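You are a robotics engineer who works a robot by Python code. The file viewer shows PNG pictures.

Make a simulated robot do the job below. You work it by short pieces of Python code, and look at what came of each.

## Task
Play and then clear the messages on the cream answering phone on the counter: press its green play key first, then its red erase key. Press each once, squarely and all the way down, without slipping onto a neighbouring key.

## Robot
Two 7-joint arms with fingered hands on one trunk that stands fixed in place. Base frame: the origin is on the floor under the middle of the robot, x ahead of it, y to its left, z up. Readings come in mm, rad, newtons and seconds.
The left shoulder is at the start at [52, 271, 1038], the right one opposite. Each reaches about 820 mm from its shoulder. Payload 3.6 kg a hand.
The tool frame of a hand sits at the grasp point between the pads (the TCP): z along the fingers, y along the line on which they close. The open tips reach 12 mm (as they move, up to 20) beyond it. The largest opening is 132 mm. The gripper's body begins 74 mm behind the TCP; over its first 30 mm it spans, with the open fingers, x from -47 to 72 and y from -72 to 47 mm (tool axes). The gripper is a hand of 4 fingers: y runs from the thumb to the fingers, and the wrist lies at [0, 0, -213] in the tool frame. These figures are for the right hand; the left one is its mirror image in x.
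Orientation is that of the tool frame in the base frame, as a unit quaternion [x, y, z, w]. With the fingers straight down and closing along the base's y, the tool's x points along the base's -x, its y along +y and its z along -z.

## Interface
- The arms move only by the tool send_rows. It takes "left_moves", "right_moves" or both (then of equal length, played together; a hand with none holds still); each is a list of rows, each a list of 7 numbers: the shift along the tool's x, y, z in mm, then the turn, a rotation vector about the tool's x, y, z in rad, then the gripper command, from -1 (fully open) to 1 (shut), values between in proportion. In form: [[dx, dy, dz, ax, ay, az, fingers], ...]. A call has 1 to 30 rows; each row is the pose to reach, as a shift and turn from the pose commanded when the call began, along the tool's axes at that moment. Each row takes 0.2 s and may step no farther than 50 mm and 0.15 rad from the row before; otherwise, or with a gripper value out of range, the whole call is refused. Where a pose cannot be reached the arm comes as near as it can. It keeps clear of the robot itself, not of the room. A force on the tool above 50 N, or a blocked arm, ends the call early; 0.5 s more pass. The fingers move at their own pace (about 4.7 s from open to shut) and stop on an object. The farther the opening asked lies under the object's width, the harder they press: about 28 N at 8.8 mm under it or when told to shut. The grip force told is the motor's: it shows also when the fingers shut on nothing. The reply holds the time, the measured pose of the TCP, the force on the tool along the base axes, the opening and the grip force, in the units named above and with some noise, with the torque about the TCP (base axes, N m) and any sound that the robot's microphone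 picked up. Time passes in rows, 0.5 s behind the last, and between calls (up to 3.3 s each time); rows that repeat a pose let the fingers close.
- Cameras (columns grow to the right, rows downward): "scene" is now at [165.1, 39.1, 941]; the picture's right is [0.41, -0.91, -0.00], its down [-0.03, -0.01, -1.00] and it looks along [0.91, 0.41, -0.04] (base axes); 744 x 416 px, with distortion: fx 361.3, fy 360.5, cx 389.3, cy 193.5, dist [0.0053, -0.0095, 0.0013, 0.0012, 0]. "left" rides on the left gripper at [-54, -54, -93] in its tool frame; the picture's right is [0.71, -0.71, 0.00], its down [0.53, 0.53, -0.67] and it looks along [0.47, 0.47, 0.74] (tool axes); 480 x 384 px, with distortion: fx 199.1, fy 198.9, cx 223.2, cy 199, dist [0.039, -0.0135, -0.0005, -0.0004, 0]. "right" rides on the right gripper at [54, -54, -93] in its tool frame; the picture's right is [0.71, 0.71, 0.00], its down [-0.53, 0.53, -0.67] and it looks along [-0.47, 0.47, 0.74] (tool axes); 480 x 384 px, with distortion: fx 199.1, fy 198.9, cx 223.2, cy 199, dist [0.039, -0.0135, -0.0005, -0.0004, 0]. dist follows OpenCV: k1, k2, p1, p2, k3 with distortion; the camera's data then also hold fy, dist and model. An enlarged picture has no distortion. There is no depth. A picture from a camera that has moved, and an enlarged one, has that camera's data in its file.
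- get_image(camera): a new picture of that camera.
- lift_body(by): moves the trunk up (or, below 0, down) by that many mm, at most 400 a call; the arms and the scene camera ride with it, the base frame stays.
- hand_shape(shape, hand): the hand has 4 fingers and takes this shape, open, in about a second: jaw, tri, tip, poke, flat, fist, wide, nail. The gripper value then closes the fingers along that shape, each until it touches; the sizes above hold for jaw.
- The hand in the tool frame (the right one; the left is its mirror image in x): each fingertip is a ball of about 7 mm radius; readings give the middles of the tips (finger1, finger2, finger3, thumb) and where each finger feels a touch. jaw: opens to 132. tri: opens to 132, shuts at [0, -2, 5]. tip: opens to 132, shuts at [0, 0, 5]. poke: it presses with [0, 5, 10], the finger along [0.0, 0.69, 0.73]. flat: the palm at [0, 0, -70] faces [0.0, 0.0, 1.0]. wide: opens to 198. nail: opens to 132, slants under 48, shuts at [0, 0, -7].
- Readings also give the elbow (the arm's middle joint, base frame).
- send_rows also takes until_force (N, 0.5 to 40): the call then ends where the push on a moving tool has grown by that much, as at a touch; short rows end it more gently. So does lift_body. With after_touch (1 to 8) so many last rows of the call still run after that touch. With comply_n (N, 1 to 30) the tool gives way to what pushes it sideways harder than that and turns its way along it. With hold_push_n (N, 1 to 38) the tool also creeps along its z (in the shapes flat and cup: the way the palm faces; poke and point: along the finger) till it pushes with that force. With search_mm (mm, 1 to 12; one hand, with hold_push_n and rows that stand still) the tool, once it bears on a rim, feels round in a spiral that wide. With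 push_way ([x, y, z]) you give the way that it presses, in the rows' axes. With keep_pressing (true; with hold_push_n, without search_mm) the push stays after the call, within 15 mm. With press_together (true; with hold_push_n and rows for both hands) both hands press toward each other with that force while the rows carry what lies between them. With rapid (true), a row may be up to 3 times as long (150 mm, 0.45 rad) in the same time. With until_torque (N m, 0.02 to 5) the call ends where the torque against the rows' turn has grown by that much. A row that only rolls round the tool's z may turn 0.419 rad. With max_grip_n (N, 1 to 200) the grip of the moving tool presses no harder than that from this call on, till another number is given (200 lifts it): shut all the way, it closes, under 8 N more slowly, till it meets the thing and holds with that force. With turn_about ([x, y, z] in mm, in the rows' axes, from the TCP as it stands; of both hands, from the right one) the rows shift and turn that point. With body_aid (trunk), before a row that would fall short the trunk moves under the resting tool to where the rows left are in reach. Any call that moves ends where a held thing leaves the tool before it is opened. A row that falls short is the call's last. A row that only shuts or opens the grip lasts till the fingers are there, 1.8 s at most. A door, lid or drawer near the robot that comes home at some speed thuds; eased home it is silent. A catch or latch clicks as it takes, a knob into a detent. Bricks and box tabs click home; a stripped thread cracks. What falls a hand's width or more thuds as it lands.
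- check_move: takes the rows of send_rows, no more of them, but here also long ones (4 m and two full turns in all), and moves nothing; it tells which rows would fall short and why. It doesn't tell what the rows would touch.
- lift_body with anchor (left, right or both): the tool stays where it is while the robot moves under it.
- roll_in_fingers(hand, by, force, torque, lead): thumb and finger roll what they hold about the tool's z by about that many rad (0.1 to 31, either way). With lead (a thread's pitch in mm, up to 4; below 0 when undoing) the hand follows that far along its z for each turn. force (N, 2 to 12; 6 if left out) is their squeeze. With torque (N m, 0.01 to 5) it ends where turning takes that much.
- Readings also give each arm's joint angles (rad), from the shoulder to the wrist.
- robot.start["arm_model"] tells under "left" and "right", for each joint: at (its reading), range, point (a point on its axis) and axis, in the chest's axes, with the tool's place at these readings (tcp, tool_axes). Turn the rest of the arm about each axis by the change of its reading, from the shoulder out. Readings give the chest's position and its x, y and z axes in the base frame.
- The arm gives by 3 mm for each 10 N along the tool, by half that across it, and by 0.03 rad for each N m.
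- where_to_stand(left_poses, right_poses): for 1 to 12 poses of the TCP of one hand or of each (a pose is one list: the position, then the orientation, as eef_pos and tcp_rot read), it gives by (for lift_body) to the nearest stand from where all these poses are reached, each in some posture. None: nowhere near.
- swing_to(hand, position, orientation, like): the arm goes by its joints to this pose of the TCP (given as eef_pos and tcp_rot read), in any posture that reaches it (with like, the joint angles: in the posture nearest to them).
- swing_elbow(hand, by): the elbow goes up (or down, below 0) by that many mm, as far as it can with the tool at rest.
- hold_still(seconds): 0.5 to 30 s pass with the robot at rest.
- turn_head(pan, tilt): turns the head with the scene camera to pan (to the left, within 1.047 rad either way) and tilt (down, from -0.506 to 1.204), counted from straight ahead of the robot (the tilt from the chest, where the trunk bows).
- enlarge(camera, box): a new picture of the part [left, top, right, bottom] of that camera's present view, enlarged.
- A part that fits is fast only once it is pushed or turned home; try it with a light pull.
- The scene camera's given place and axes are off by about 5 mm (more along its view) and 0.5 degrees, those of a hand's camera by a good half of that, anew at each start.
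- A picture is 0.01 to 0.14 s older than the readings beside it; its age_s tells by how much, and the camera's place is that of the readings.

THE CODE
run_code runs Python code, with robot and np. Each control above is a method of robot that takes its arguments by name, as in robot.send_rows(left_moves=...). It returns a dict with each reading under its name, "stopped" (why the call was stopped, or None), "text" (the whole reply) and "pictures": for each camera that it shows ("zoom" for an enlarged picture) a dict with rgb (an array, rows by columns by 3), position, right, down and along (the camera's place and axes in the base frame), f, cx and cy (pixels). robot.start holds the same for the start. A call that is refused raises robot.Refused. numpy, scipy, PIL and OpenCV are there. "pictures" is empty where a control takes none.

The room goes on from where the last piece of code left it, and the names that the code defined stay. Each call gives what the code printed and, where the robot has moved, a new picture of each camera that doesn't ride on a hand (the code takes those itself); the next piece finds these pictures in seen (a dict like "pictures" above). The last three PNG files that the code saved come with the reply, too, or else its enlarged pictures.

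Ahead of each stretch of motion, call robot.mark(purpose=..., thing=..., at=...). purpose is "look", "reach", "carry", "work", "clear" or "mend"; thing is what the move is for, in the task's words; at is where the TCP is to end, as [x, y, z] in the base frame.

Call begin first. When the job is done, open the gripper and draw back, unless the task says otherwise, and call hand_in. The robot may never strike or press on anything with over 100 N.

Request:
begin()

```text
The code runs in /workdir/runs/start0.
t: 0.0
left_eef_pos: [301.3, 377.1, 1127.3]
left_tcp_rot: [-0.001, 1.0, 0.0, 0.0]
left_wrist_force: [-0.5, 0.1, -0.3]
left_torque: [0.0, -0.01, -0.03]
left_grip_width: 132.1
left_grip_force: 0.1
left_shape: jaw
left_fingertips: [[-72.8, -0.2, 4.7], [0.1, 72.4, 5.3], [73.0, -1.1, 5.0], [-0.5, -72.3, 4.3]]
left_joint angles: [2.932, 1.67, -2.07, 1.855, -0.827, 2.011, -0.819]
left_elbow: [100.6, 534.2, 1200.8]
right_eef_pos: [289.7, 22.0, 1127.6]
right_tcp_rot: [-0.001, 1.0, -0.001, 0.0]
right_wrist_force: [0.6, 0.2, 0.0]
right_torque: [0.0, 0.03, 0.0]
right_grip_width: 131.5
right_grip_force: 0.0
right_shape: jaw
right_fingertips: [[71.3, -0.4, 4.9], [0.4, 72.6, 4.6], [-71.8, 0.2, 4.8], [0.1, -72.9, 5.5]]
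right_joint angles: [2.227, 0.436, -0.846, 1.471, 2.136, -2.011, 0.218]
right_elbow: [317.0, -234.6, 1204.2]
trunk travel left (down, up): [-279.0, 397.0]
chest position: [25.1, 0.0, 1001.0]
chest axes: [[0.9937, 0.0001, -0.1125], [-0.0001, 1.0, -0.0001], [0.1125, 0.0001, 0.9937]]
head pan, tilt: [0.426, 0.037]
at 0 s; pictures: scene
```

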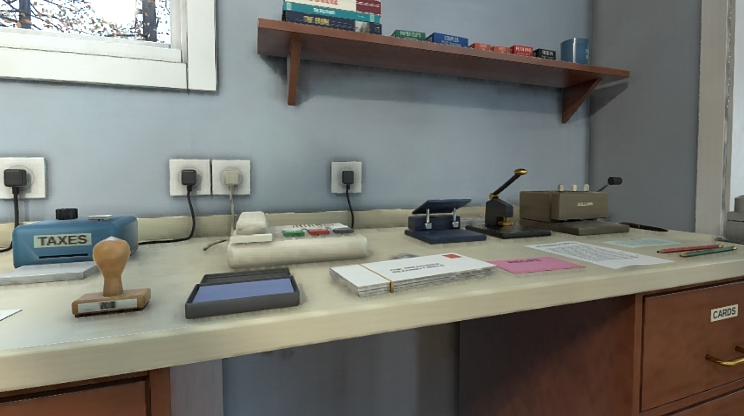

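```python
from PIL import Image
import json
s=robot.start
print(s.keys())
print({k:(v if k!='rgb' else v.shape) for k,v in s['pictures']['scene'].items()})
print(json.dumps(s['arm_model'],default=str))
z=robot.enlarge(camera='scene',box=[215,190,385,285])
Image.fromarray(z['pictures']['zoom']['rgb']).save('z0.png')
z0=z['pictures']['zoom']
L0=robot.get_image(camera='left')['pictures']['left']
R0=robot.get_image(camera='right')['pictures']['right']
Image.fromarray(L0['rgb']).resize((960,768)).save('l0.png')
Image.fromarray(R0['rgb']).resize((960,768)).save('r0.png')
for p in (z0,L0,R0): print({k:(v if k!='rgb' else v.shape) for k,v in p.items()})
```

```text
dict_keys(['stopped', 'text', 't', 'left_eef_pos', 'left_tcp_rot', 'left_wrist_force', 'left_torque', 'left_grip_width', 'left_grip_force', 'left_shape', 'left_fingertips', 'left_joint angles', 'left_elbow', 'right_eef_pos', 'right_tcp_rot', 'right_wrist_force', 'right_torque', 'right_grip_width', 'right_grip_force', 'right_shape', 'right_fingertips', 'right_joint angles', 'right_elbow', 'trunk travel left (down, up)', 'chest position', 'chest axes', 'head pan, tilt', 'pictures', 'arm_model'])
{'position': array([165.1,  39.1, 941. ]), 'right': array([ 4.129e-01, -9.108e-01, -3.000e-04]), 'down': array([-0.0337, -0.015 , -0.9993]), 'along': array([ 0.9101,  0.4127, -0.0369]), 'f': 361.3, 'cx': 389.3, 'cy': 193.5, 'fy': 360.5, 'dist': array([ 0.0053, -0.0095,  0.0013,  0.0012,  0.    ]), 'model': 'radial', 'age_s': 0.028, 'rgb': (416, 744, 3)}
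{"left": {"at": [2.93285, 1.67045, -2.06944, 1.85616, -0.82659, 2.01079, -0.81873], "range": [[-1.15192, 2.96706], [-0.40143, 2.56563], [-2.56563, 2.56563], [0.03491, 2.51327], [-2.86234, 2.86234], [-2.00713, 2.00713], [-3.00197, 3.00197]], "point": [[19.1, 214.5, 1.4], [23.2, 270.8, 39.4], [27.0, 353.0, 84.0], [54.8, 533.7, 207.0], [117.3, 498.1, 271.7], [236.4, 377.1, 369.2], [242.6, 377.0, 314.6]], "axis": [[0.0002, -0.9553, -0.2956], [-0.9785, -0.0612, 0.1972], [-0.0409, -0.8787, -0.4756], [0.7625, 0.2802, -0.5831], [-0.6081, 0.6182, -0.4981], [0.679, 0.7301, 0.0771], [-0.1131, 0.0003, 0.9936]], "slides": [false, false, false, false, false, false, false], "tcp": [260.4, 377.0, 157.7], "tool_axes": [[-0.9936, 0.0003, -0.1131], [0.0003, 1.0, -0.0002], [0.1131, -0.0003, -0.9936]]}, "right": {"at": [2.22617, 0.43651, -0.84683, 1.47096, 2.13698, -2.01097, 0.21799], "range": [[-1.15192, 2.96706], [-0.40143, 2.56563], [-2.56563, 2.56563], [0.03491, 2.51327], [-2.86234, 2.86234], [-2.00713, 2.00713], [-3.00197, 3.00197]], "point": [[19.1, -214.6, 1.4], [35.0, -273.1, 32.3], [108.5, -268.6, 90.2], [270.5, -232.3, 235.0], [271.8, -152.0, 288.9], [224.1, 20.9, 367.5], [230.3, 20.9, 312.9]], "axis": [[-0.0002, -0.9554, 0.2955], [0.6101, -0.2342, -0.7569], [0.7849, 0.0484, 0.6177], [-0.5286, -0.4676, 0.7084], [-0.2433, 0.883, 0.4013], [0.9699, 0.2173, 0.11], [0.1126, 0.0002, -0.9936]], "slides": [false, false, false, false, false, false, false], "tcp": [248.1, 20.9, 156.0], "tool_axes": [[-0.9936, -0.0011, -0.1126], [-0.0011, 1.0, 0.0], [0.1126, 0.0002, -0.9936]]}}
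{'position': array([165.1,  39.1, 941. ]), 'right': array([ 4.129e-01, -9.108e-01, -3.000e-04]), 'down': array([-0.0337, -0.015 , -0.9993]), 'along': array([ 0.9101,  0.4127, -0.0369]), 'f': 1579.4, 'cx': 762.7, 'cy': 16.0, 'age_s': 0.028, 'rgb': (417, 744, 3)}
{'position': array([ 355.6,  324.1, 1221.8]), 'right': array([-7.063e-01, -7.079e-01,  3.000e-04]), 'down': array([-0.5266,  0.5257,  0.6682]), 'along': array([-0.4731,  0.4717, -0.744 ]), 'f': 199.1, 'cx': 223.2, 'cy': 199.0, 'fy': 198.9, 'dist': array([ 0.039 , -0.0135, -0.0005, -0.0004,  0.    ]), 'model': 'radial', 'age_s': 0.019, 'rgb': (384, 480, 3)}
{'position': array([ 234.4,  -33.7, 1221.7]), 'right': array([-7.080e-01,  7.062e-01,  2.000e-04]), 'down': array([0.5255, 0.5266, 0.6683]), 'along': array([ 0.4719,  0.4733, -0.7439]), 'f': 199.1, 'cx': 223.2, 'cy': 199.0, 'fy': 198.9, 'dist': array([ 0.039 , -0.0135, -0.0005, -0.0004,  0.    ]), 'model': 'radial', 'age_s': 0.041, 'rgb': (384, 480, 3)}
at 0 s; pictures: z0.png, l0.png, r0.png
```

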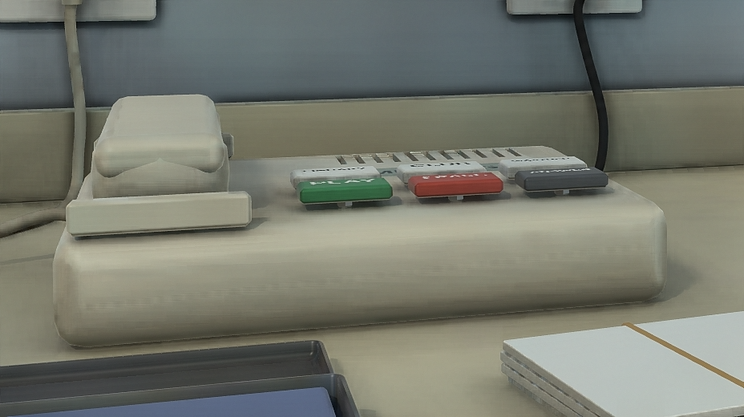

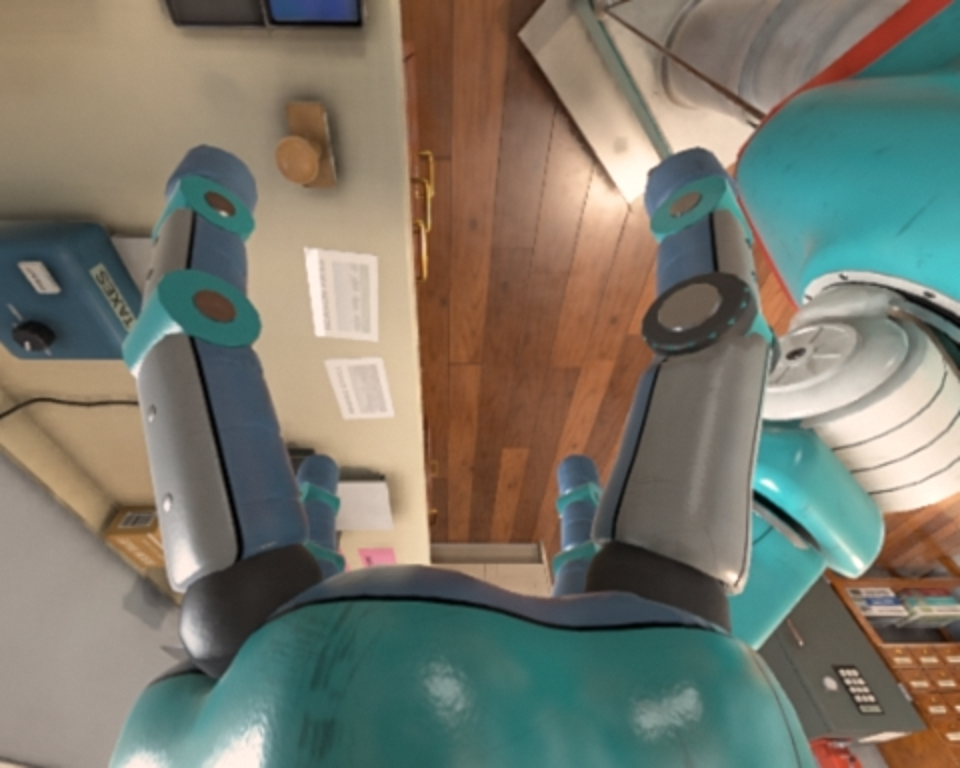

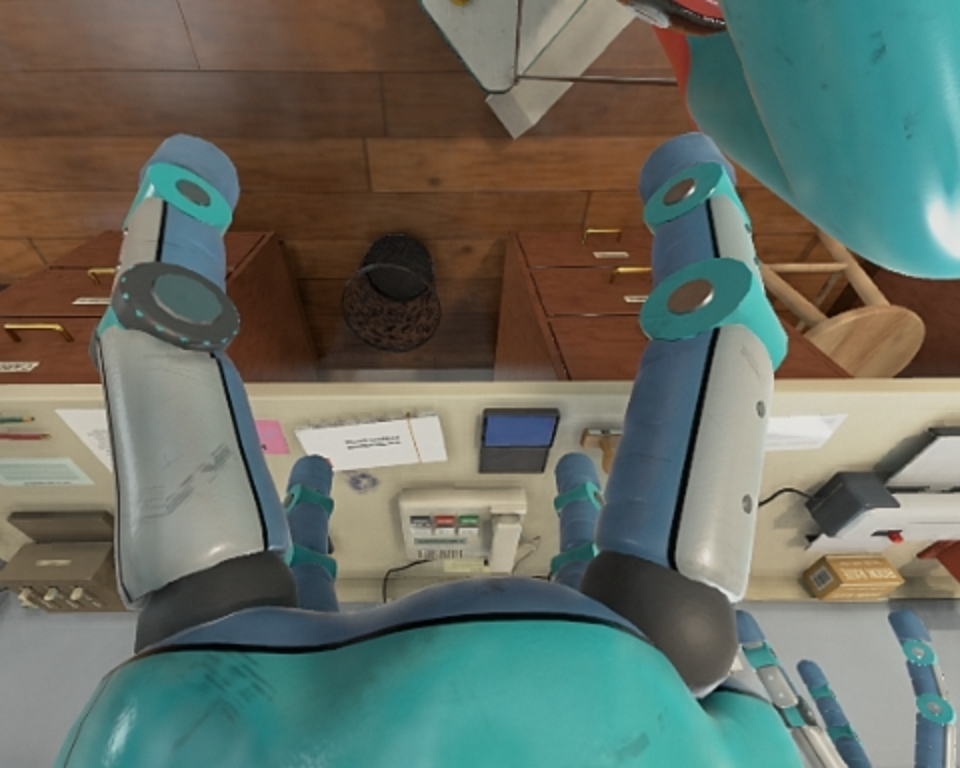

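```python
zr=robot.enlarge(camera='right',box=[192,232,272,296])['pictures']['zoom']
Image.fromarray(zr['rgb']).resize((960,768),Image.LANCZOS).save('zr.png')
zs=robot.enlarge(camera='scene',box=[270,205,370,261])['pictures']['zoom']
Image.fromarray(zs['rgb']).resize((1488,834),Image.LANCZOS).save('zs.png')
for p in (zr,zs): print({k:(v if k!='rgb' else v.shape) for k,v in p.items()})
```

```text
{'position': array([ 234.4,  -33.7, 1221.7]), 'right': array([-7.080e-01,  7.062e-01,  2.000e-04]), 'down': array([0.5255, 0.5266, 0.6683]), 'along': array([ 0.4719,  0.4733, -0.7439]), 'f': 1197.8, 'cx': 187.2, 'cy': -197.0, 'age_s': 0.041, 'rgb': (384, 480, 3)}
{'position': array([165.1,  39.1, 941. ]), 'right': array([ 4.129e-01, -9.108e-01, -3.000e-04]), 'down': array([-0.0337, -0.015 , -0.9993]), 'along': array([ 0.9101,  0.4127, -0.0369]), 'f': 2684.1, 'cx': 887.0, 'cy': -85.6, 'age_s': 0.028, 'rgb': (417, 744, 3)}
at 0 s; pictures: zr.png, zs.png
```

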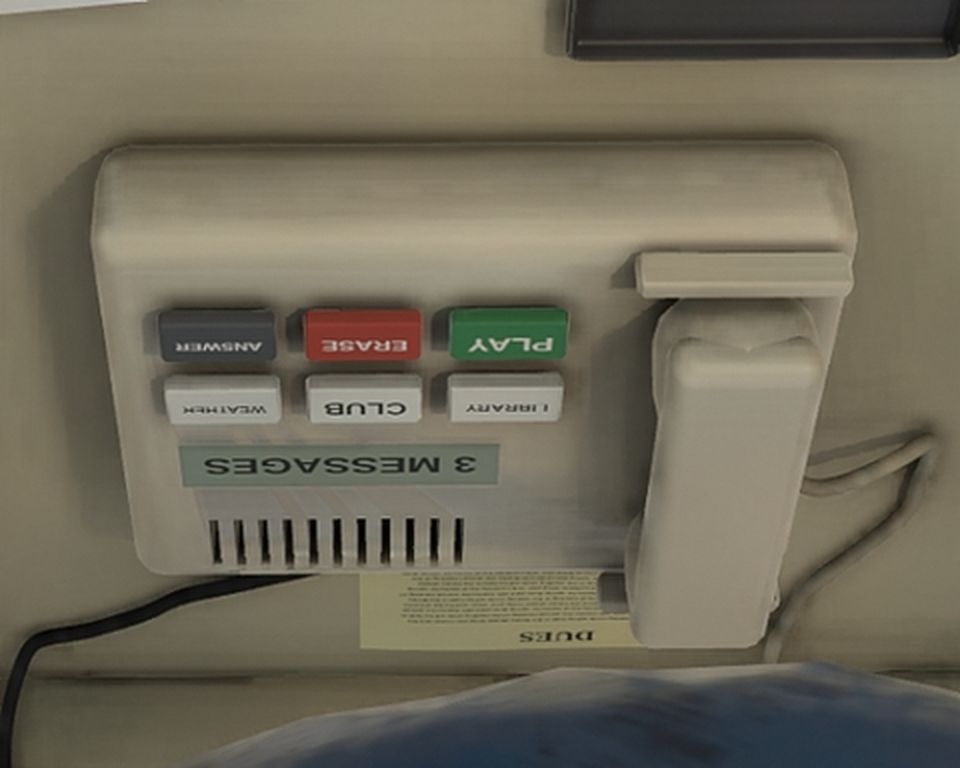

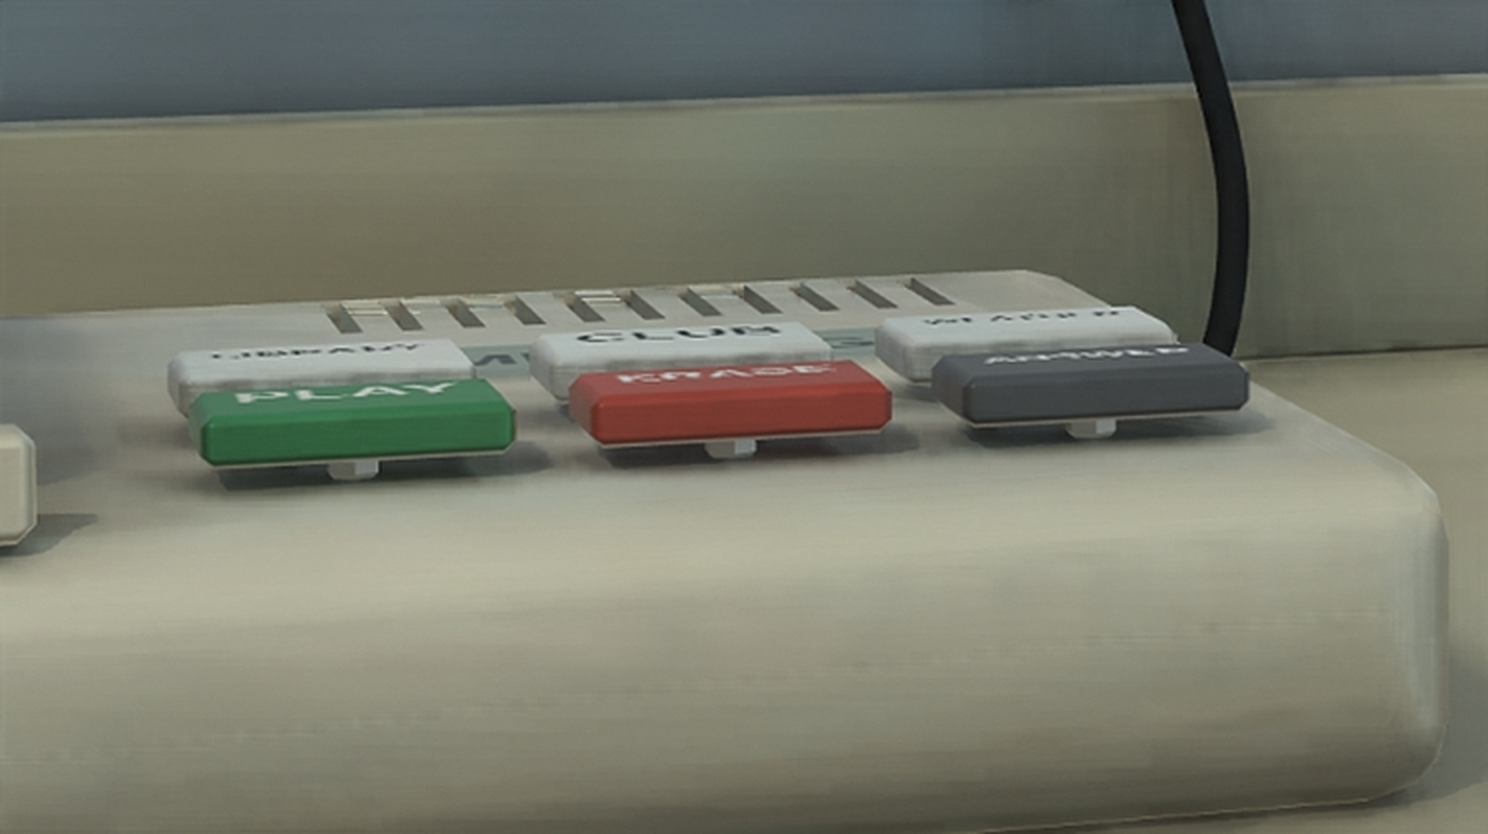

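```python
import cv2
from scipy.spatial.transform import Rotation as Rot
np.set_printoptions(precision=3,suppress=True)
def ray(p,u,v):
    if 'dist' in p:
        K=np.array([[p['f'],0,p['cx']],[0,p['fy'],p['cy']],[0,0,1]])
        x,y=cv2.undistortPoints(np.array([[[u,v]]],float),K,np.array(p['dist']))[0,0]
    else:
        x=(u-p['cx'])/p['f'];y=(v-p['cy'])/p.get('fy',p['f'])
    d=np.array(p['along'])+x*np.array(p['right'])+y*np.array(p['down'])
    return np.array(p['position'],float),d/np.linalg.norm(d)
def proj(p,X):
    X=np.array(X,float)-p['position']
    c=np.array([X@p['right'],X@p['down'],X@p['along']])
    if 'dist' in p:
        K=np.array([[p['f'],0,p['cx']],[0,p['fy'],p['cy']],[0,0,1]])
        return cv2.projectPoints(c[None],np.zeros(3),np.zeros(3),K,np.array(p['dist']))[0][0,0]
    return np.array([p['cx']+p['f']*c[0]/c[2],p['cy']+p['f']*c[1]/c[2]])
def tri(*rs):
    A=sum(np.eye(3)-np.outer(d,d) for o,d in rs);b=sum((np.eye(3)-np.outer(d,d))@o for o,d in rs)
    X=np.linalg.solve(A,b)
    return X,[round(float(np.linalg.norm(np.cross(X-o,d))),2) for o,d in rs]
def onz(r,z):
    o,d=r;return o+d*(z-o[2])/d[2]
h=lambda u,v:((u+.5)/2-.5,(v+.5)/2-.5)
pts={'play':((510,345),(346,392)),'erase':((364,346),(725,374)),'answer':((219,347),(1087,356)),'lib':((507,408),(315,352)),'club':((365,408),(678,335)),'weather':((224,410),(1022,318)),
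'slot1front':((459,519),(350,332)),'slot11front':((213,521),(945,304)),'slot1back':((457,563),(333,305)),'slot11back':((218,564),(908,280))}
K0={}
for k,(a,b) in pts.items():
    X,e=tri(ray(zr,*h(*a)),ray(zs,*h(*b)));K0[k]=X;print(k,X,e)
S0=robot.start['pictures']['scene']
# handset
print('handset top front',tri(ray(zr,*h(748,375)),ray(z0,160,140)))
print('handset top back',tri(ray(zr,*h(700,640)),ray(z0,163,96)))
print('base fl',tri(ray(zr,*h(830,145)),ray(z0,70,345)))
print('base fr',tri(ray(zr,*h(110,150)),ray(z0,660,297)))
print('stamp top',tri(ray(L0,*h(296,158)),ray(S0,111,240)))
```

```text
play [637.025 425.253 856.963] [0.78, 0.78]
erase [666.826 396.331 856.88 ] [0.61, 0.61]
answer [696.153 367.097 857.034] [0.26, 0.26]
lib [660.708 449.32  857.198] [0.61, 0.61]
club [690.032 419.714 857.298] [0.49, 0.49]
weather [719.934 390.978 857.406] [0.28, 0.28]
slot1front [727.361 499.034 848.95 ] [0.42, 0.42]
slot11front [783.381 443.857 849.189] [0.02, 0.02]
slot1back [747.677 518.944 849.254] [0.07, 0.07]
slot11back [802.912 463.359 849.508] [0.48, 0.48]
handset top front (array([579.122, 456.906, 877.151]), [0.96, 0.96])
handset top back (array([685.799, 563.516, 880.343]), [0.41, 0.41])
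base fl (array([549.811, 469.601, 810.441]), [0.42, 0.42])
base fr (array([699.561, 324.488, 810.109]), [0.47, 0.47])
stamp top (array([384.762, 451.96 , 879.531]), [1.99, 1.99])
at 0 s; pictures: none, as the robot has not moved
```

```python
def ori(az_deg,tilt_deg):
    a=np.radians(az_deg);t=np.radians(tilt_deg)
    out=np.array([np.cos(a),np.sin(a),0]);dn=np.array([0,0,-1.])
    z=np.sin(t)*out+np.cos(t)*dn
    y=-np.cos(t)*out+np.sin(t)*dn
    return Rot.from_matrix(np.c_[np.cross(y,z),y,z])
p0=np.array(s['left_eef_pos']);R0q=Rot.from_quat(s['left_tcp_rot'])
def row(pc,Rc,p,R,g):
    return [*map(float,Rc.inv().apply(np.array(p)-pc)),*map(float,(Rc.inv()*R).as_rotvec()),g]
ball=np.array([0,0,5.])
for az in (0,15,30,45):
  for t in (25,35,43):
    R=ori(az,t)
    ps=[K0['play']+[0,0,47],K0['play']+[0,0,2],K0['erase']+[0,0,30],K0['erase']+[0,0,2]]
    rows=[row(p0,R0q,p-R.apply(ball),R,-1) for p in ps]
    r=robot.check_move(left_moves=rows)
    print(az,t,r['text'])
```

```text
0 25 every row is in reach
left fingertips at the last pose, as now bent (base frame): [[667.0, 468.0, 860.0], [600.0, 396.0, 830.0], [666.0, 322.0, 860.0], [733.0, 395.0, 891.0]]
0 35 every row is in reach
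left fingertips at the last pose, as now bent (base frame): [[667.0, 468.0, 860.0], [607.0, 395.0, 819.0], [666.0, 322.0, 861.0], [726.0, 395.0, 902.0]]
0 43 every row is in reach
left fingertips at the last pose, as now bent (base frame): [[667.0, 468.0, 860.0], [613.0, 395.0, 811.0], [666.0, 322.0, 860.0], [720.0, 395.0, 910.0]]
15 25 every row is in reach
left fingertips at the last pose, as now bent (base frame): [[648.0, 466.0, 860.0], [603.0, 378.0, 830.0], [685.0, 325.0, 860.0], [730.0, 412.0, 891.0]]
15 35 every row is in reach
left fingertips at the last pose, as now bent (base frame): [[648.0, 466.0, 860.0], [609.0, 380.0, 819.0], [685.0, 325.0, 861.0], [724.0, 411.0, 902.0]]
15 43 every row is in reach
left fingertips at the last pose, as now bent (base frame): [[648.0, 466.0, 860.0], [615.0, 382.0, 811.0], [685.0, 325.0, 860.0], [718.0, 409.0, 910.0]]
30 25 every row is in reach
left fingertips at the last pose, as now bent (base frame): [[630.0, 459.0, 860.0], [609.0, 362.0, 830.0], [703.0, 332.0, 860.0], [724.0, 428.0, 891.0]]
30 35 every row is in reach
left fingertips at the last pose, as now bent (base frame): [[630.0, 459.0, 860.0], [615.0, 366.0, 819.0], [703.0, 332.0, 861.0], [718.0, 425.0, 902.0]]
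30 43 every row is in reach
left fingertips at the last pose, as now bent (base frame): [[630.0, 459.0, 860.0], [620.0, 369.0, 811.0], [703.0, 332.0, 860.0], [713.0, 422.0, 910.0]]
45 25 every row is in reach
left fingertips at the last pose, as now bent (base frame): [[615.0, 447.0, 860.0], [620.0, 349.0, 830.0], [718.0, 344.0, 860.0], [713.0, 442.0, 891.0]]
45 35 every row is in reach
left fingertips at the last pose, as now bent (base frame): [[615.0, 447.0, 860.0], [624.0, 353.0, 819.0], [718.0, 344.0, 861.0], [709.0, 438.0, 902.0]]
45 43 every row is in reach
left fingertips at the last pose, as now bent (base frame): [[615.0, 447.0, 860.0], [629.0, 358.0, 811.0], [718.0, 344.0, 860.0], [704.0, 433.0, 910.0]]
at 0 s; pictures: scene
```

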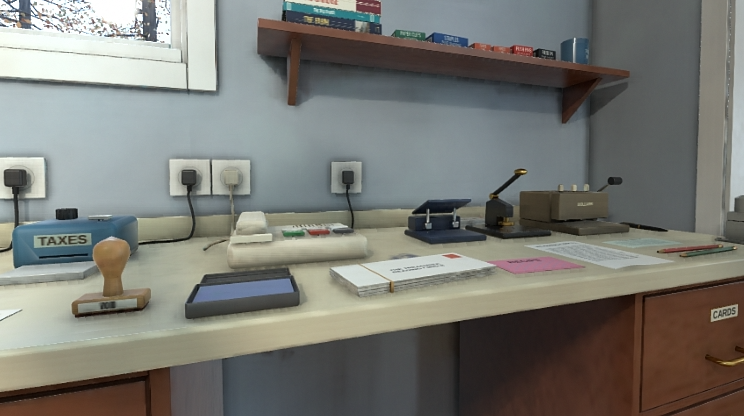

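```python
robot.mark(purpose='reach',thing='green play key',at=[634,424,868])
r=robot.hand_shape(shape='poke',hand='left')
print(r['text'])
L1=robot.get_image(camera='left')['pictures']['left']
Image.fromarray(L1['rgb']).resize((960,768)).save('l1.png')
z=robot.enlarge(camera='right',box=[350,280,480,384])['pictures']['zoom']
Image.fromarray(z['rgb']).resize((960,768)).save('r1.png')
```

```text
t: 1.6
left_eef_pos: [301.3, 376.7, 1127.1]
left_tcp_rot: [-0.001, 1.0, 0.0, -0.001]
left_wrist_force: [-0.4, 0.0, 0.0]
left_torque: [-0.02, 0.0, -0.01]
left_grip_width: 0.1
left_grip_force: 0.0
left_shape: poke
left_fingertips: [[-17.4, -0.2, -24.4], [0.4, 18.8, -23.9], [17.7, -0.2, -26.3], [0.1, 1.9, 4.3]]
left_joint angles: [2.932, 1.67, -2.07, 1.857, -0.826, 2.011, -0.817]
left_elbow: [100.6, 534.2, 1200.8]
right_eef_pos: [289.7, 21.6, 1127.3]
right_tcp_rot: [-0.001, 1.0, -0.001, 0.0]
right_wrist_force: [1.2, 0.2, 0.4]
right_torque: [0.0, 0.02, 0.02]
right_grip_width: 131.5
right_grip_force: 0.0
right_shape: jaw
right_fingertips: [[71.3, -0.4, 4.9], [0.4, 72.6, 4.6], [-71.8, 0.2, 4.8], [0.1, -72.9, 5.5]]
right_joint angles: [2.225, 0.438, -0.846, 1.473, 2.138, -2.011, 0.218]
right_elbow: [319.0, -231.8, 1205.3]
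trunk travel left (down, up): [-279.0, 397.0]
chest position: [25.1, 0.0, 1001.0]
chest axes: [[0.9937, 0.0001, -0.1125], [-0.0001, 1.0, -0.0001], [0.1125, 0.0001, 0.9937]]
head pan, tilt: [0.426, 0.037]
at 2 s; pictures: scene, l1.png, r1.png
```

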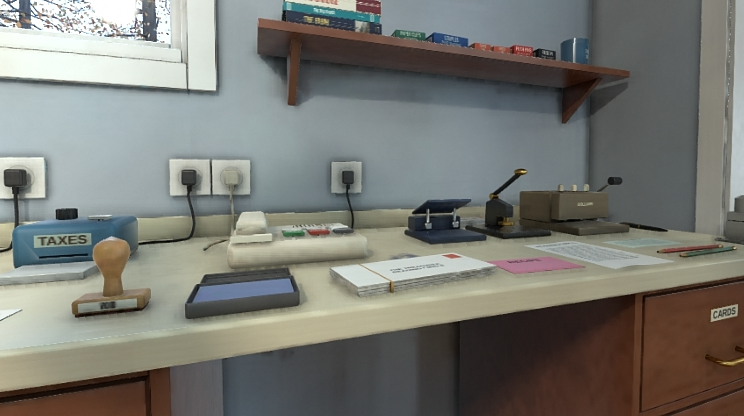

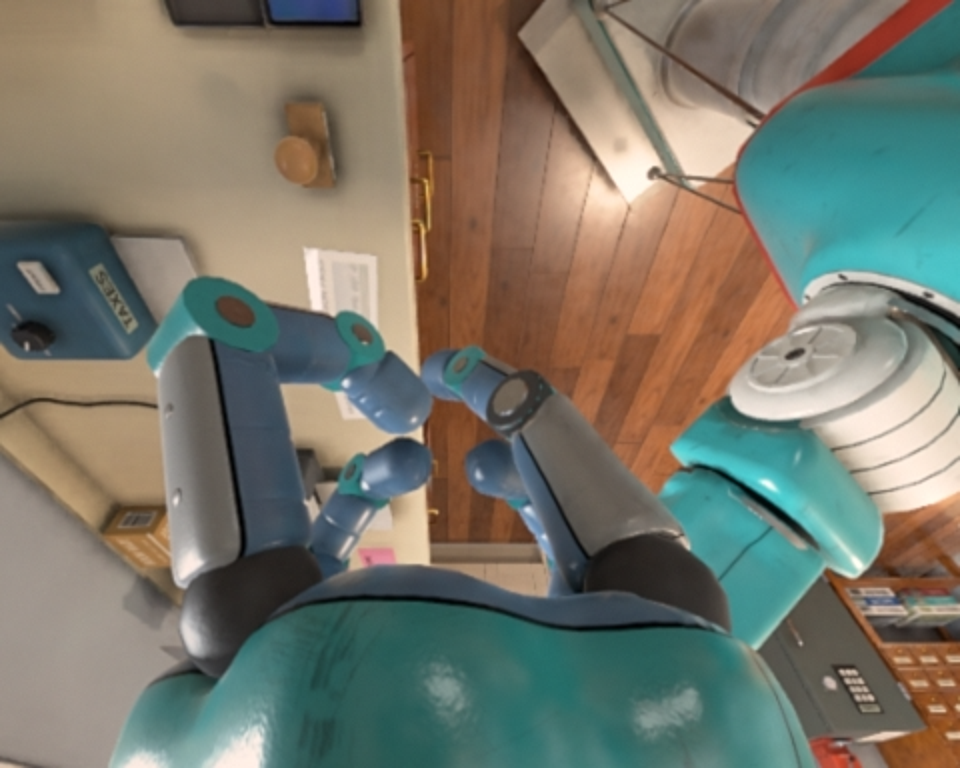

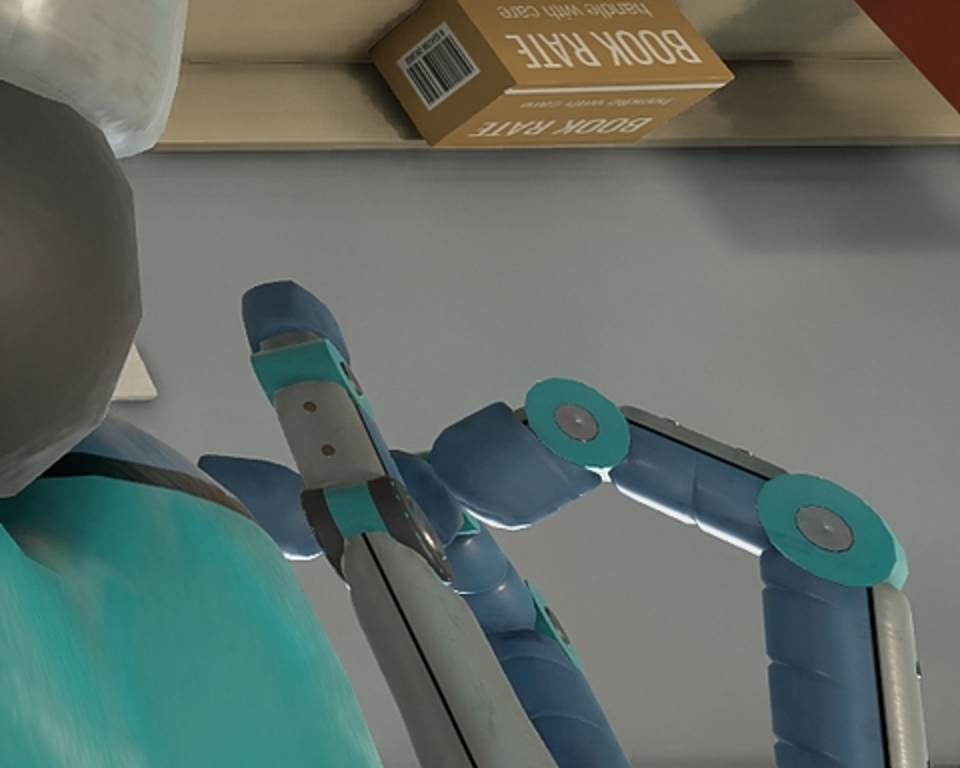

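```python
pL=np.array(r['left_eef_pos']);RL=Rot.from_quat(r['left_tcp_rot'])
def tool_pt(rr,ax,val):
    o=RL.inv().apply(rr[0]-pL);d=RL.inv().apply(rr[1]);return o+d*(val-o[ax])/d[ax]
for n,uv,ax in (('f1 pip',(235,312),1),('f1 dip',(360,335),1),('th pip',(510,398),0),('th dip',(459,364),0)):
    print(n,tool_pt(ray(L1,*h(*uv)),ax,-7))
print('f3 pip',tool_pt(ray(z,*h(824,527)),1,-7),'dip',tool_pt(ray(z,*h(574,421)),1,-7))
print('cam in tool',RL.inv().apply(L1['position']-pL))
print('thumb ball px',proj(L1,pL+RL.apply([0,1.9,4.3]))*2)
N=np.array([1,1,0])/2**.5;Rr=np.array([1,-1,0])/2**.5
def loc(X): X=np.array(X)-K0['play']; return np.array([X@Rr,X@N,X[2]])
print('lip top front right',loc(tri(ray(zr,*h(642,277)),ray(z0,249,196))[0]))
print('lip top front left',loc(tri(ray(zr,*h(850,277)),ray(z0,69,205))[0]))
for n,uv,zz in (('hs top fr',(676,372),879),('hs top fl',(818,372),879),('hs top br',(634,642),880),('hs low fr',(660,310),852),('play fl',(567,326),857),('play fr',(452,326),857),('play bl',(566,359),857),('play br',(452,359),857),('er fl',(420,327),857),('er fr',(306,327),857),('er bl',(420,360),857),('er br',(306,360),857),('edge',(500,250),849)):
    print(n,loc(onz(ray(zr,*h(*uv)),zz)))
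zl=robot.enlarge(camera='left',box=[185,160,265,224])['pictures']['zoom']
im=cv2.resize(zl['rgb'],None,fx=2,fy=2,interpolation=cv2.INTER_CUBIC)
c=proj(zl,pL+RL.apply([0,1.9,4.3]))*2+.5
cv2.circle(im,tuple(int(v) for v in c),int(2*7*zl['f']/125),(255,0,0),1)
Image.fromarray(im).save('zl.png')
```

```text
f1 pip [-54.884  -7.    -38.528]
f1 dip [-34.16   -7.    -22.227]
th pip [ -7.    -24.049 -34.373]
th dip [ -7.    -10.468 -10.154]
f3 pip [ 59.528  -7.    -37.969] dip [ 37.176  -7.    -19.633]
cam in tool [-54.005 -53.108 -94.508]
thumb ball px [444.532 370.768]
lip top front right [-34.726 -37.012   1.595]
lip top front left [-91.527 -37.175   1.641]
hs top fr [-42.191 -23.813  22.037]
hs top fl [-80.498 -23.849  22.037]
hs top br [-42.389 134.086  23.037]
hs low fr [-41.336 -10.631  -4.963]
play fl [-14.833 -10.514   0.037]
play fr [ 17.399 -10.483   0.037]
play bl [-15.498   6.809   0.037]
play br [17.005  6.839  0.037]
er fl [26.361 -9.958  0.037]
er fr [58.328 -9.928  0.037]
er bl [26.121  7.382  0.037]
er br [58.639  7.412  0.037]
edge [  4.553 -35.934  -7.963]
at 2 s; pictures: zl.png
```

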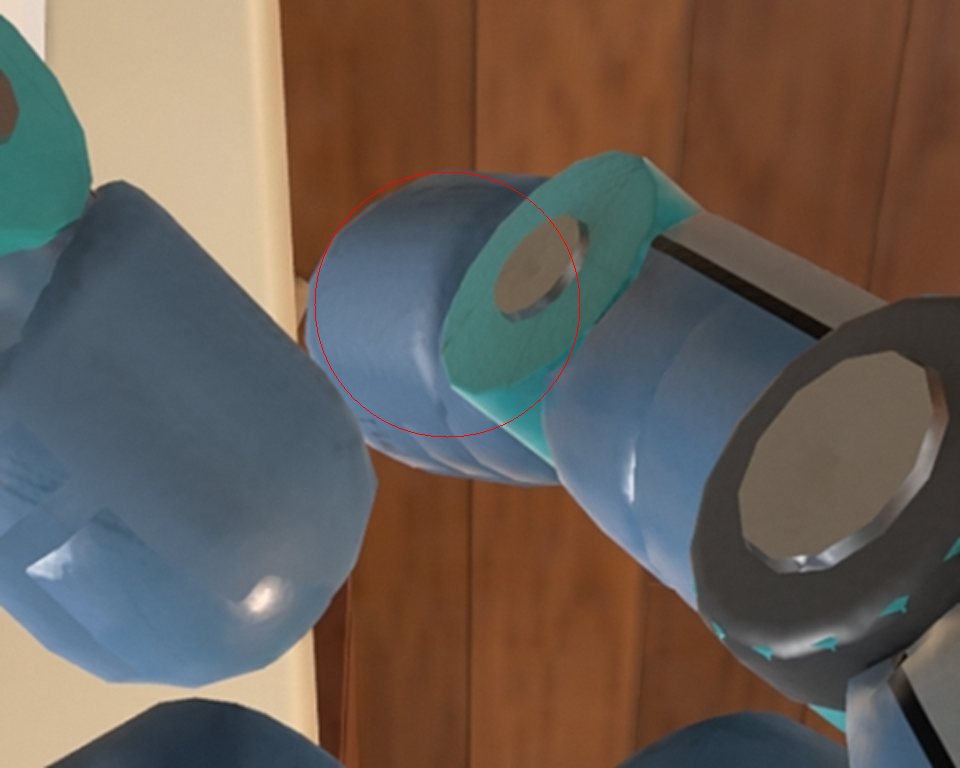

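```python
ball=np.array([0.1,1.9,4.3])
def seg(a,b,ra,rb,n=8): return [(np.array(a)+(np.array(b)-np.array(a))*t,ra+(rb-ra)*t) for t in np.linspace(0,1,n)]
H=[]
for d in ([1,0,0],[-1,0,0],[0,1,0]):
    d=np.array(d,float);Z=np.array([0,0,1.])
    P=[d*17.5-25*Z,d*35-20.5*Z,d*58-37*Z,d*35-80*Z]
    H+=seg(P[0],P[1],7.5,7.5)+seg(P[1],P[2],7.5,9)+seg(P[2],P[3],9,9)
H+=seg([0,-11,-10],[0,-25,-35],7.5,9)+seg([0,-25,-35],[0,-35,-80],9,9)
HP=np.array([a for a,b in H]);HR=np.array([b for a,b in H])
boxes={'hs':([-82,-27,-10],[-40,137,23]),'lip':([-92,-38,-10],[-33,-29,2]),'top':([-98,-42,-50],[115,140,-8])}
for i in range(3):
    for j in range(2): boxes[f'k{i}{j}']=([i*41.6-17,j*33.7-11,-8],[i*41.6+17,j*33.7+11,0])
M=np.array([Rr,N,[0,0,1]])
def clear(R,i):
    P=R.apply(HP-ball)@M.T+[i*41.6,0,7-3.5]
    out={}
    for k,(lo,hi) in boxes.items():
        if k==f'k{i}0':continue
        out[k]=(np.linalg.norm(np.maximum(0,np.maximum(np.array(lo)-P,P-np.array(hi))),axis=1)-HR).min()
    k=min(out,key=out.get);return k,round(out[k],1)
def ori2(yaw,taz,t):
    a=np.radians(taz);out=np.array([np.cos(a),np.sin(a),0])
    return Rot.from_rotvec(np.cross([0,0,-1],out)*np.radians(t))*ori(yaw,0)
for yaw in (-90,-60,-30,-15,0,15,30,45,70,90):
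    for taz,t in ((15,15),(15,20),(0,20),(30,20),(45,20),(15,25)):
        R=ori2(yaw,taz,t)
        print(yaw,taz,t,clear(R,0),clear(R,1),'finger off vertical',round(np.degrees(np.arccos(-R.apply([0,.687,.727])[2])),0))
```

```text
-90 15 15 ('hs', np.float64(4.8)) ('k20', np.float64(16.3)) finger off vertical 49.0
-90 15 20 ('hs', np.float64(5.2)) ('top', np.float64(15.6)) finger off vertical 52.0
-90 0 20 ('hs', np.float64(1.7)) ('top', np.float64(15.4)) finger off vertical 47.0
-90 30 20 ('hs', np.float64(7.1)) ('k20', np.float64(14.8)) finger off vertical 56.0
-90 45 20 ('hs', np.float64(9.0)) ('k20', np.float64(13.4)) finger off vertical 59.0
-90 15 25 ('lip', np.float64(3.1)) ('top', np.float64(12.0)) finger off vertical 54.0
-60 15 15 ('hs', np.float64(-3.1)) ('k20', np.float64(15.5)) finger off vertical 42.0
-60 15 20 ('hs', np.float64(-4.8)) ('k20', np.float64(15.8)) finger off vertical 42.0
-60 0 20 ('hs', np.float64(-7.7)) ('hs', np.float64(12.0)) finger off vertical 37.0
-60 30 20 ('hs', np.float64(-1.2)) ('k20', np.float64(14.1)) finger off vertical 47.0
-60 45 20 ('hs', np.float64(2.8)) ('k20', np.float64(12.4)) finger off vertical 52.0
-60 15 25 ('hs', np.float64(-6.5)) ('top', np.float64(12.4)) finger off vertical 43.0
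-30 15 15 ('hs', np.float64(-6.2)) ('k00', np.float64(14.0)) finger off vertical 34.0
-30 15 20 ('hs', np.float64(-8.1)) ('k00', np.float64(11.7)) finger off vertical 32.0
-30 0 20 ('hs', np.float64(-8.4)) ('k00', np.float64(9.7)) finger off vertical 28.0
-30 30 20 ('hs', np.float64(-6.4)) ('k00', np.float64(14.2)) finger off vertical 37.0
-30 45 20 ('hs', np.float64(-2.9)) ('k20', np.float64(14.3)) finger off vertical 42.0
-30 15 25 ('hs', np.float64(-8.7)) ('k00', np.float64(9.3)) finger off vertical 30.0
-15 15 15 ('hs', np.float64(-6.4)) ('k00', np.float64(15.0)) finger off vertical 31.0
-15 15 20 ('hs', np.float64(-6.3)) ('k00', np.float64(12.9)) finger off vertical 28.0
-15 0 20 ('hs', np.float64(-7.8)) ('k00', np.float64(11.3)) finger off vertical 24.0
-15 30 20 ('hs', np.float64(-5.0)) ('k00', np.float64(15.0)) finger off vertical 32.0
-15 45 20 ('hs', np.float64(-2.4)) ('k20', np.float64(15.9)) finger off vertical 37.0
-15 15 25 ('hs', np.float64(-6.7)) ('k00', np.float64(11.0)) finger off vertical 24.0
0 15 15 ('hs', np.float64(2.9)) ('k00', np.float64(18.1)) finger off vertical 29.0
0 15 20 ('hs', np.float64(3.2)) ('top', np.float64(16.4)) finger off vertical 24.0
0 0 20 ('hs', np.float64(1.2)) ('k00', np.float64(15.4)) finger off vertical 23.0
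0 30 20 ('hs', np.float64(5.2)) ('top', np.float64(17.5)) finger off vertical 28.0
0 45 20 ('hs', np.float64(7.2)) ('k20', np.float64(17.9)) finger off vertical 32.0
0 15 25 ('hs', np.float64(3.5)) ('top', np.float64(13.0)) finger off vertical 20.0
15 15 15 ('hs', np.float64(0.6)) ('k11', np.float64(18.1)) finger off vertical 28.0
15 15 20 ('hs', np.float64(-0.4)) ('top', np.float64(16.0)) finger off vertical 23.0
15 0 20 ('hs', np.float64(-4.1)) ('top', np.float64(16.4)) finger off vertical 24.0
15 30 20 ('hs', np.float64(3.6)) ('top', np.float64(16.4)) finger off vertical 24.0
15 45 20 ('hs', np.float64(7.3)) ('k20', np.float64(17.2)) finger off vertical 28.0
15 15 25 ('hs', np.float64(-1.5)) ('top', np.float64(12.5)) finger off vertical 18.0
30 15 15 ('hs', np.float64(-3.2)) ('k11', np.float64(17.2)) finger off vertical 29.0
30 15 20 ('hs', np.float64(-4.6)) ('hs', np.float64(15.3)) finger off vertical 24.0
30 0 20 ('hs', np.float64(-7.7)) ('hs', np.float64(10.8)) finger off vertical 28.0
30 30 20 ('hs', np.float64(-1.3)) ('top', np.float64(16.0)) finger off vertical 23.0
30 45 20 ('hs', np.float64(2.5)) ('top', np.float64(16.4)) finger off vertical 24.0
30 15 25 ('hs', np.float64(-6.0)) ('hs', np.float64(12.7)) finger off vertical 20.0
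45 15 15 ('hs', np.float64(-5.5)) ('hs', np.float64(13.9)) finger off vertical 31.0
45 15 20 ('hs', np.float64(-7.7)) ('hs', np.float64(10.9)) finger off vertical 28.0
45 0 20 ('hs', np.float64(-8.1)) ('hs', np.float64(7.2)) finger off vertical 32.0
45 30 20 ('hs', np.float64(-4.5)) ('hs', np.float64(15.9)) finger off vertical 24.0
45 45 20 ('hs', np.float64(-0.9)) ('top', np.float64(16.0)) finger off vertical 23.0
45 15 25 ('hs', np.float64(-7.9)) ('hs', np.float64(8.3)) finger off vertical 24.0
70 15 15 ('hs', np.float64(-7.5)) ('k00', np.float64(13.9)) finger off vertical 36.0
70 15 20 ('hs', np.float64(-8.4)) ('k00', np.float64(11.6)) finger off vertical 35.0
70 0 20 ('hs', np.float64(-8.6)) ('k00', np.float64(9.6)) finger off vertical 40.0
70 30 20 ('hs', np.float64(-7.9)) ('k00', np.float64(14.1)) finger off vertical 30.0
70 45 20 ('hs', np.float64(-4.8)) ('k00', np.float64(16.9)) finger off vertical 26.0
70 15 25 ('hs', np.float64(-8.1)) ('k00', np.float64(9.4)) finger off vertical 34.0
90 15 15 ('hs', np.float64(1.0)) ('k00', np.float64(15.1)) finger off vertical 42.0
90 15 20 ('hs', np.float64(1.5)) ('k00', np.float64(14.7)) finger off vertical 42.0
90 0 20 ('hs', np.float64(-0.4)) ('k00', np.float64(13.2)) finger off vertical 47.0
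90 30 20 ('hs', np.float64(3.4)) ('k00', np.float64(16.2)) finger off vertical 37.0
90 45 20 ('hs', np.float64(5.3)) ('k00', np.float64(17.8)) finger off vertical 32.0
90 15 25 ('hs', np.float64(1.7)) ('top', np.float64(12.4)) finger off vertical 43.0
at 2 s; pictures: none, as the robot has not moved
```

```python
res=[]
for yaw in range(-20,111,5):
    for taz in range(30,121,10):
        for t in (15,20,25,30,35):
            R=ori2(yaw,taz,t)
            c0,c1=clear(R,0),clear(R,1)
            w=K0['erase']+[0,0,7]+R.apply(np.array([0,0,-213])-ball)
            res.append((float(min(c0[1],c1[1])),yaw,taz,t,c0[0],float(c0[1]),c1[0],float(c1[1]),round(float(np.degrees(np.arccos(-R.apply([0,.687,.727])[2])))),round(float(np.linalg.norm(w-[52,271,1038])))))
res.sort(reverse=True)
for x in [x for x in res if x[-1]<590][:25]:
    R=ori2(*x[1:4])
    ps=[K0['play']+[0,0,47],K0['play']+[0,0,0],K0['erase']+[0,0,30],K0['erase']+[0,0,0]]
    rows=[row(pL,RL,p-R.apply(ball),R,-1) for p in ps]
    print(x,robot.check_move(left_moves=rows)['text'].split('\n')[0][:150])
```

```text
(15.6, 110, 50, 15, 'hs', 15.9, 'k00', 15.6, 38, 585) left hand would fall short: row 1, 2, 3, 4 (row 1: joint 7 at its end (1 is at the shoulder); short by 122.0 mm and 0.855 rad; another posture of the 
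(15.0, 105, 60, 20, 'k10', 15.0, 'k20', 15.0, 32, 581) left hand would fall short: row 1, 2, 3, 4 (row 1: joint 7 at its end (1 is at the shoulder); short by 126.0 mm and 0.908 rad; another posture of the 
(15.0, 105, 50, 15, 'hs', 15.0, 'k00', 16.1, 36, 585) left hand would fall short: row 1, 2, 3, 4 (row 1: joint 7 at its end (1 is at the shoulder); short by 127.0 mm and 0.925 rad; another posture of the 
(14.9, 110, 50, 20, 'lip', 14.9, 'k00', 15.8, 37, 571) left hand would fall short: row 1, 2, 3, 4 (row 1: joint 7 at its end (1 is at the shoulder); short by 116.0 mm and 0.803 rad; another posture of the 
(14.4, 110, 60, 20, 'k10', 14.4, 'k20', 14.4, 33, 581) left hand would fall short: row 1, 2, 3, 4 (row 1: joint 7 at its end (1 is at the shoulder); short by 118.0 mm and 0.82 rad; another posture of the a
(14.3, 110, 40, 15, 'hs', 14.3, 'k00', 14.8, 40, 579) left hand would fall short: row 1, 2, 3, 4 (row 1: joint 7 at its end (1 is at the shoulder); short by 118.0 mm and 0.82 rad; another posture of the a
(14.0, 105, 40, 15, 'hs', 14.0, 'k00', 15.3, 39, 579) left hand would fall short: row 1, 2, 3, 4 (row 1: joint 7 at its end (1 is at the shoulder); short by 126.0 mm and 0.908 rad; another posture of the 
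(14.0, 10, 60, 25, 'k10', 14.0, 'k20', 14.0, 32, 573) every row is in reach
(13.8, 100, 60, 20, 'hs', 13.8, 'k20', 15.9, 30, 581) left hand would fall short: row 1, 2, 3, 4 (row 1: joint 7 at its end (1 is at the shoulder); short by 133.0 mm and 0.977 rad; another posture of the 
(13.5, 105, 60, 25, 'lip', 13.5, 'k20', 13.6, 30, 571) left hand would fall short: row 1, 2, 3, 4 (row 1: joint 7 at its end (1 is at the shoulder); short by 122.0 mm and 0.873 rad; another posture of the 
(13.4, 105, 50, 20, 'lip', 13.4, 'k00', 16.4, 35, 572) left hand would fall short: row 1, 2, 3, 4 (row 1: joint 7 at its end (1 is at the shoulder); short by 124.0 mm and 0.89 rad; another posture of the a
(13.4, 5, 70, 25, 'top', 13.4, 'top', 13.4, 39, 587) every row is in reach
(13.4, 5, 60, 25, 'lip', 13.4, 'top', 14.9, 34, 573) every row is in reach
(13.3, 110, 40, 20, 'lip', 13.3, 'k00', 14.7, 40, 564) left hand would fall short: row 1, 2, 3, 4 (row 1: joint 7 at its end (1 is at the shoulder); short by 113.0 mm and 0.785 rad; another posture of the 
(13.2, 95, 70, 25, 'hs', 13.2, 'top', 13.8, 23, 585) left hand would fall short: row 1, 2, 3, 4 (row 1: joint 6, 7 at its end (1 is at the shoulder); short by 140.0 mm and 1.065 rad; another posture of t
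(13.0, 105, 30, 15, 'hs', 13.0, 'k00', 14.5, 42, 575) left hand would fall short: row 1, 2, 3, 4 (row 1: joint 7 at its end (1 is at the shoulder); short by 126.0 mm and 0.908 rad; another posture of the 
(13.0, 100, 70, 25, 'k10', 13.0, 'k20', 13.0, 24, 585) left hand would fall short: row 1, 2, 3, 4 (row 1: joint 6, 7 at its end (1 is at the shoulder); short by 133.0 mm and 0.977 rad; another posture of t
(12.9, 110, 60, 25, 'k10', 12.9, 'k20', 12.9, 32, 571) left hand would fall short: row 1, 2, 3, 4 (row 1: joint 7 at its end (1 is at the shoulder); short by 114.0 mm and 0.803 rad; another posture of the 
(12.9, 110, 50, 25, 'lip', 12.9, 'top', 14.0, 36, 558) left hand would fall short: row 1, 2, 3, 4 (row 1: joint 7 at its end (1 is at the shoulder); short by 110.0 mm and 0.768 rad; another posture of the 
(12.6, 110, 30, 15, 'hs', 12.6, 'k00', 14.0, 43, 575) left hand would fall short: row 1, 2, 3, 4 (row 1: joint 7 at its end (1 is at the shoulder); short by 118.0 mm and 0.82 rad; another posture of the a
(12.6, 10, 60, 20, 'hs', 12.6, 'k20', 15.5, 33, 584) every row is in reach
(12.5, 100, 60, 25, 'lip', 12.5, 'k20', 14.5, 28, 571) left hand would fall short: row 1, 2, 3, 4 (row 1: joint 7 at its end (1 is at the shoulder); short by 130.0 mm and 0.96 rad; another posture of the a
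(12.5, 5, 60, 20, 'hs', 12.5, 'k20', 16.5, 35, 584) every row is in reach
(12.4, 100, 50, 20, 'lip', 12.4, 'k00', 17.0, 33, 572) left hand would fall short: row 1, 2, 3, 4 (row 1: joint 7 at its end (1 is at the shoulder); short by 131.0 mm and 0.977 rad; another posture of the 
(12.4, 10, 70, 25, 'k10', 12.4, 'k20', 12.4, 36, 587) every row is in reach
at 2 s; pictures: scene
```

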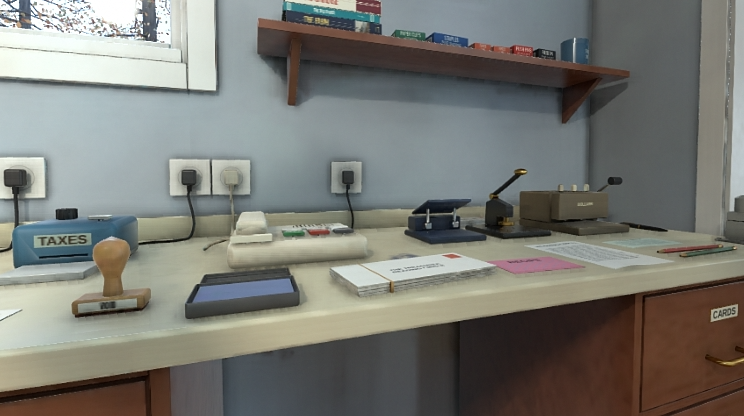

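```python
RT=ori2(10,60,25)
pc=p0.copy();Rc=R0q   # commanded pose so far
hover=K0['play']+[0,0,7+22]-RT.apply(ball)
rv=(Rc.inv()*RT).as_rotvec()
n=20;rows=[]
ctrl=np.array([hover[0]-25,hover[1]-8,1030.])
for i in range(1,n+1):
    u=i/n;t=3*u*u-2*u**3
    p=(1-t)**2*pc+2*t*(1-t)*ctrl+t*t*hover
    rows.append(row(pc,Rc,p,Rc*Rot.from_rotvec(rv*t),-1))
A=np.diff(np.vstack([np.zeros(7),rows]),axis=0)
print(np.linalg.norm(A[:,:3],axis=1).max(),np.linalg.norm(A[:,3:6],axis=1).max())
c=robot.check_move(left_moves=rows);print(c['text'])
if c['text'].startswith('every'):
    robot.mark(purpose='reach',thing='green play key',at=[float(v) for v in hover])
    r=robot.send_rows(left_moves=rows);print(r['text']);print(hover,RT.as_quat())
    pc=hover.copy();Rc=RT
    L2=robot.get_image(camera='left')['pictures']['left']
    Image.fromarray(L2['rgb']).resize((960,768)).save('l2.png')
    zl2=robot.enlarge(camera='left',box=[163,140,283,236])['pictures']['zoom']
    Image.fromarray(zl2['rgb']).resize((960,768),Image.LANCZOS).save('zl2.png')
    zs2=robot.enlarge(camera='scene',box=[235,180,359,250])['pictures']['zoom']
    Image.fromarray(zs2['rgb']).resize((zs2['rgb'].shape[1]*2,zs2['rgb'].shape[0]*2),Image.LANCZOS).save('zs2.png')
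```

```text
34.94201025721363 0.1332690967065928
every row is in reach
left fingertips at the last pose, as now bent (base frame): [[629.0, 430.0, 920.0], [615.0, 412.0, 909.0], [636.0, 397.0, 910.0], [637.0, 424.0, 888.0]]
t: 6.8
left_eef_pos: [637.5, 424.0, 891.0]
left_tcp_rot: [0.748, -0.628, -0.039, -0.211]
left_wrist_force: [-0.2, 0.0, -0.3]
left_torque: [0.01, 0.02, 0.03]
left_grip_width: 0.1
left_grip_force: 0.0
left_shape: poke
left_fingertips: [[-19.2, 0.7, -26.9], [0.0, 19.3, -27.1], [18.9, -0.2, -26.6], [0.3, 0.0, 4.5]]
left_joint angles: [2.04, 0.979, -2.14, 1.147, -1.337, 1.23, 0.632]
left_elbow: [316.1, 412.8, 1147.7]
right_eef_pos: [289.8, 21.7, 1127.3]
right_tcp_rot: [-0.001, 1.0, -0.001, 0.0]
right_wrist_force: [-0.6, 0.2, 0.1]
right_torque: [0.0, 0.0, -0.01]
right_grip_width: 131.5
right_grip_force: 0.0
right_shape: jaw
right_fingertips: [[71.3, -0.4, 4.9], [0.4, 72.6, 4.6], [-71.8, 0.2, 4.8], [0.1, -72.9, 5.5]]
right_joint angles: [2.227, 0.436, -0.846, 1.471, 2.138, -2.012, 0.218]
right_elbow: [317.4, -231.5, 1206.8]
left joints allow a turn about the tool's z of: [3.665, -2.443]
trunk travel left (down, up): [-279.0, 397.0]
chest position: [24.0, 1.0, 1001.6]
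chest axes: [[0.9936, 0.0, -0.1132], [-0.0001, 1.0, -0.0001], [0.1132, 0.0001, 0.9936]]
head pan, tilt: [0.426, 0.037]
[637.91  424.002 890.408] [ 0.748 -0.628 -0.038 -0.213]
at 7 s; pictures: scene, l2.png, zl2.png, zs2.png
```

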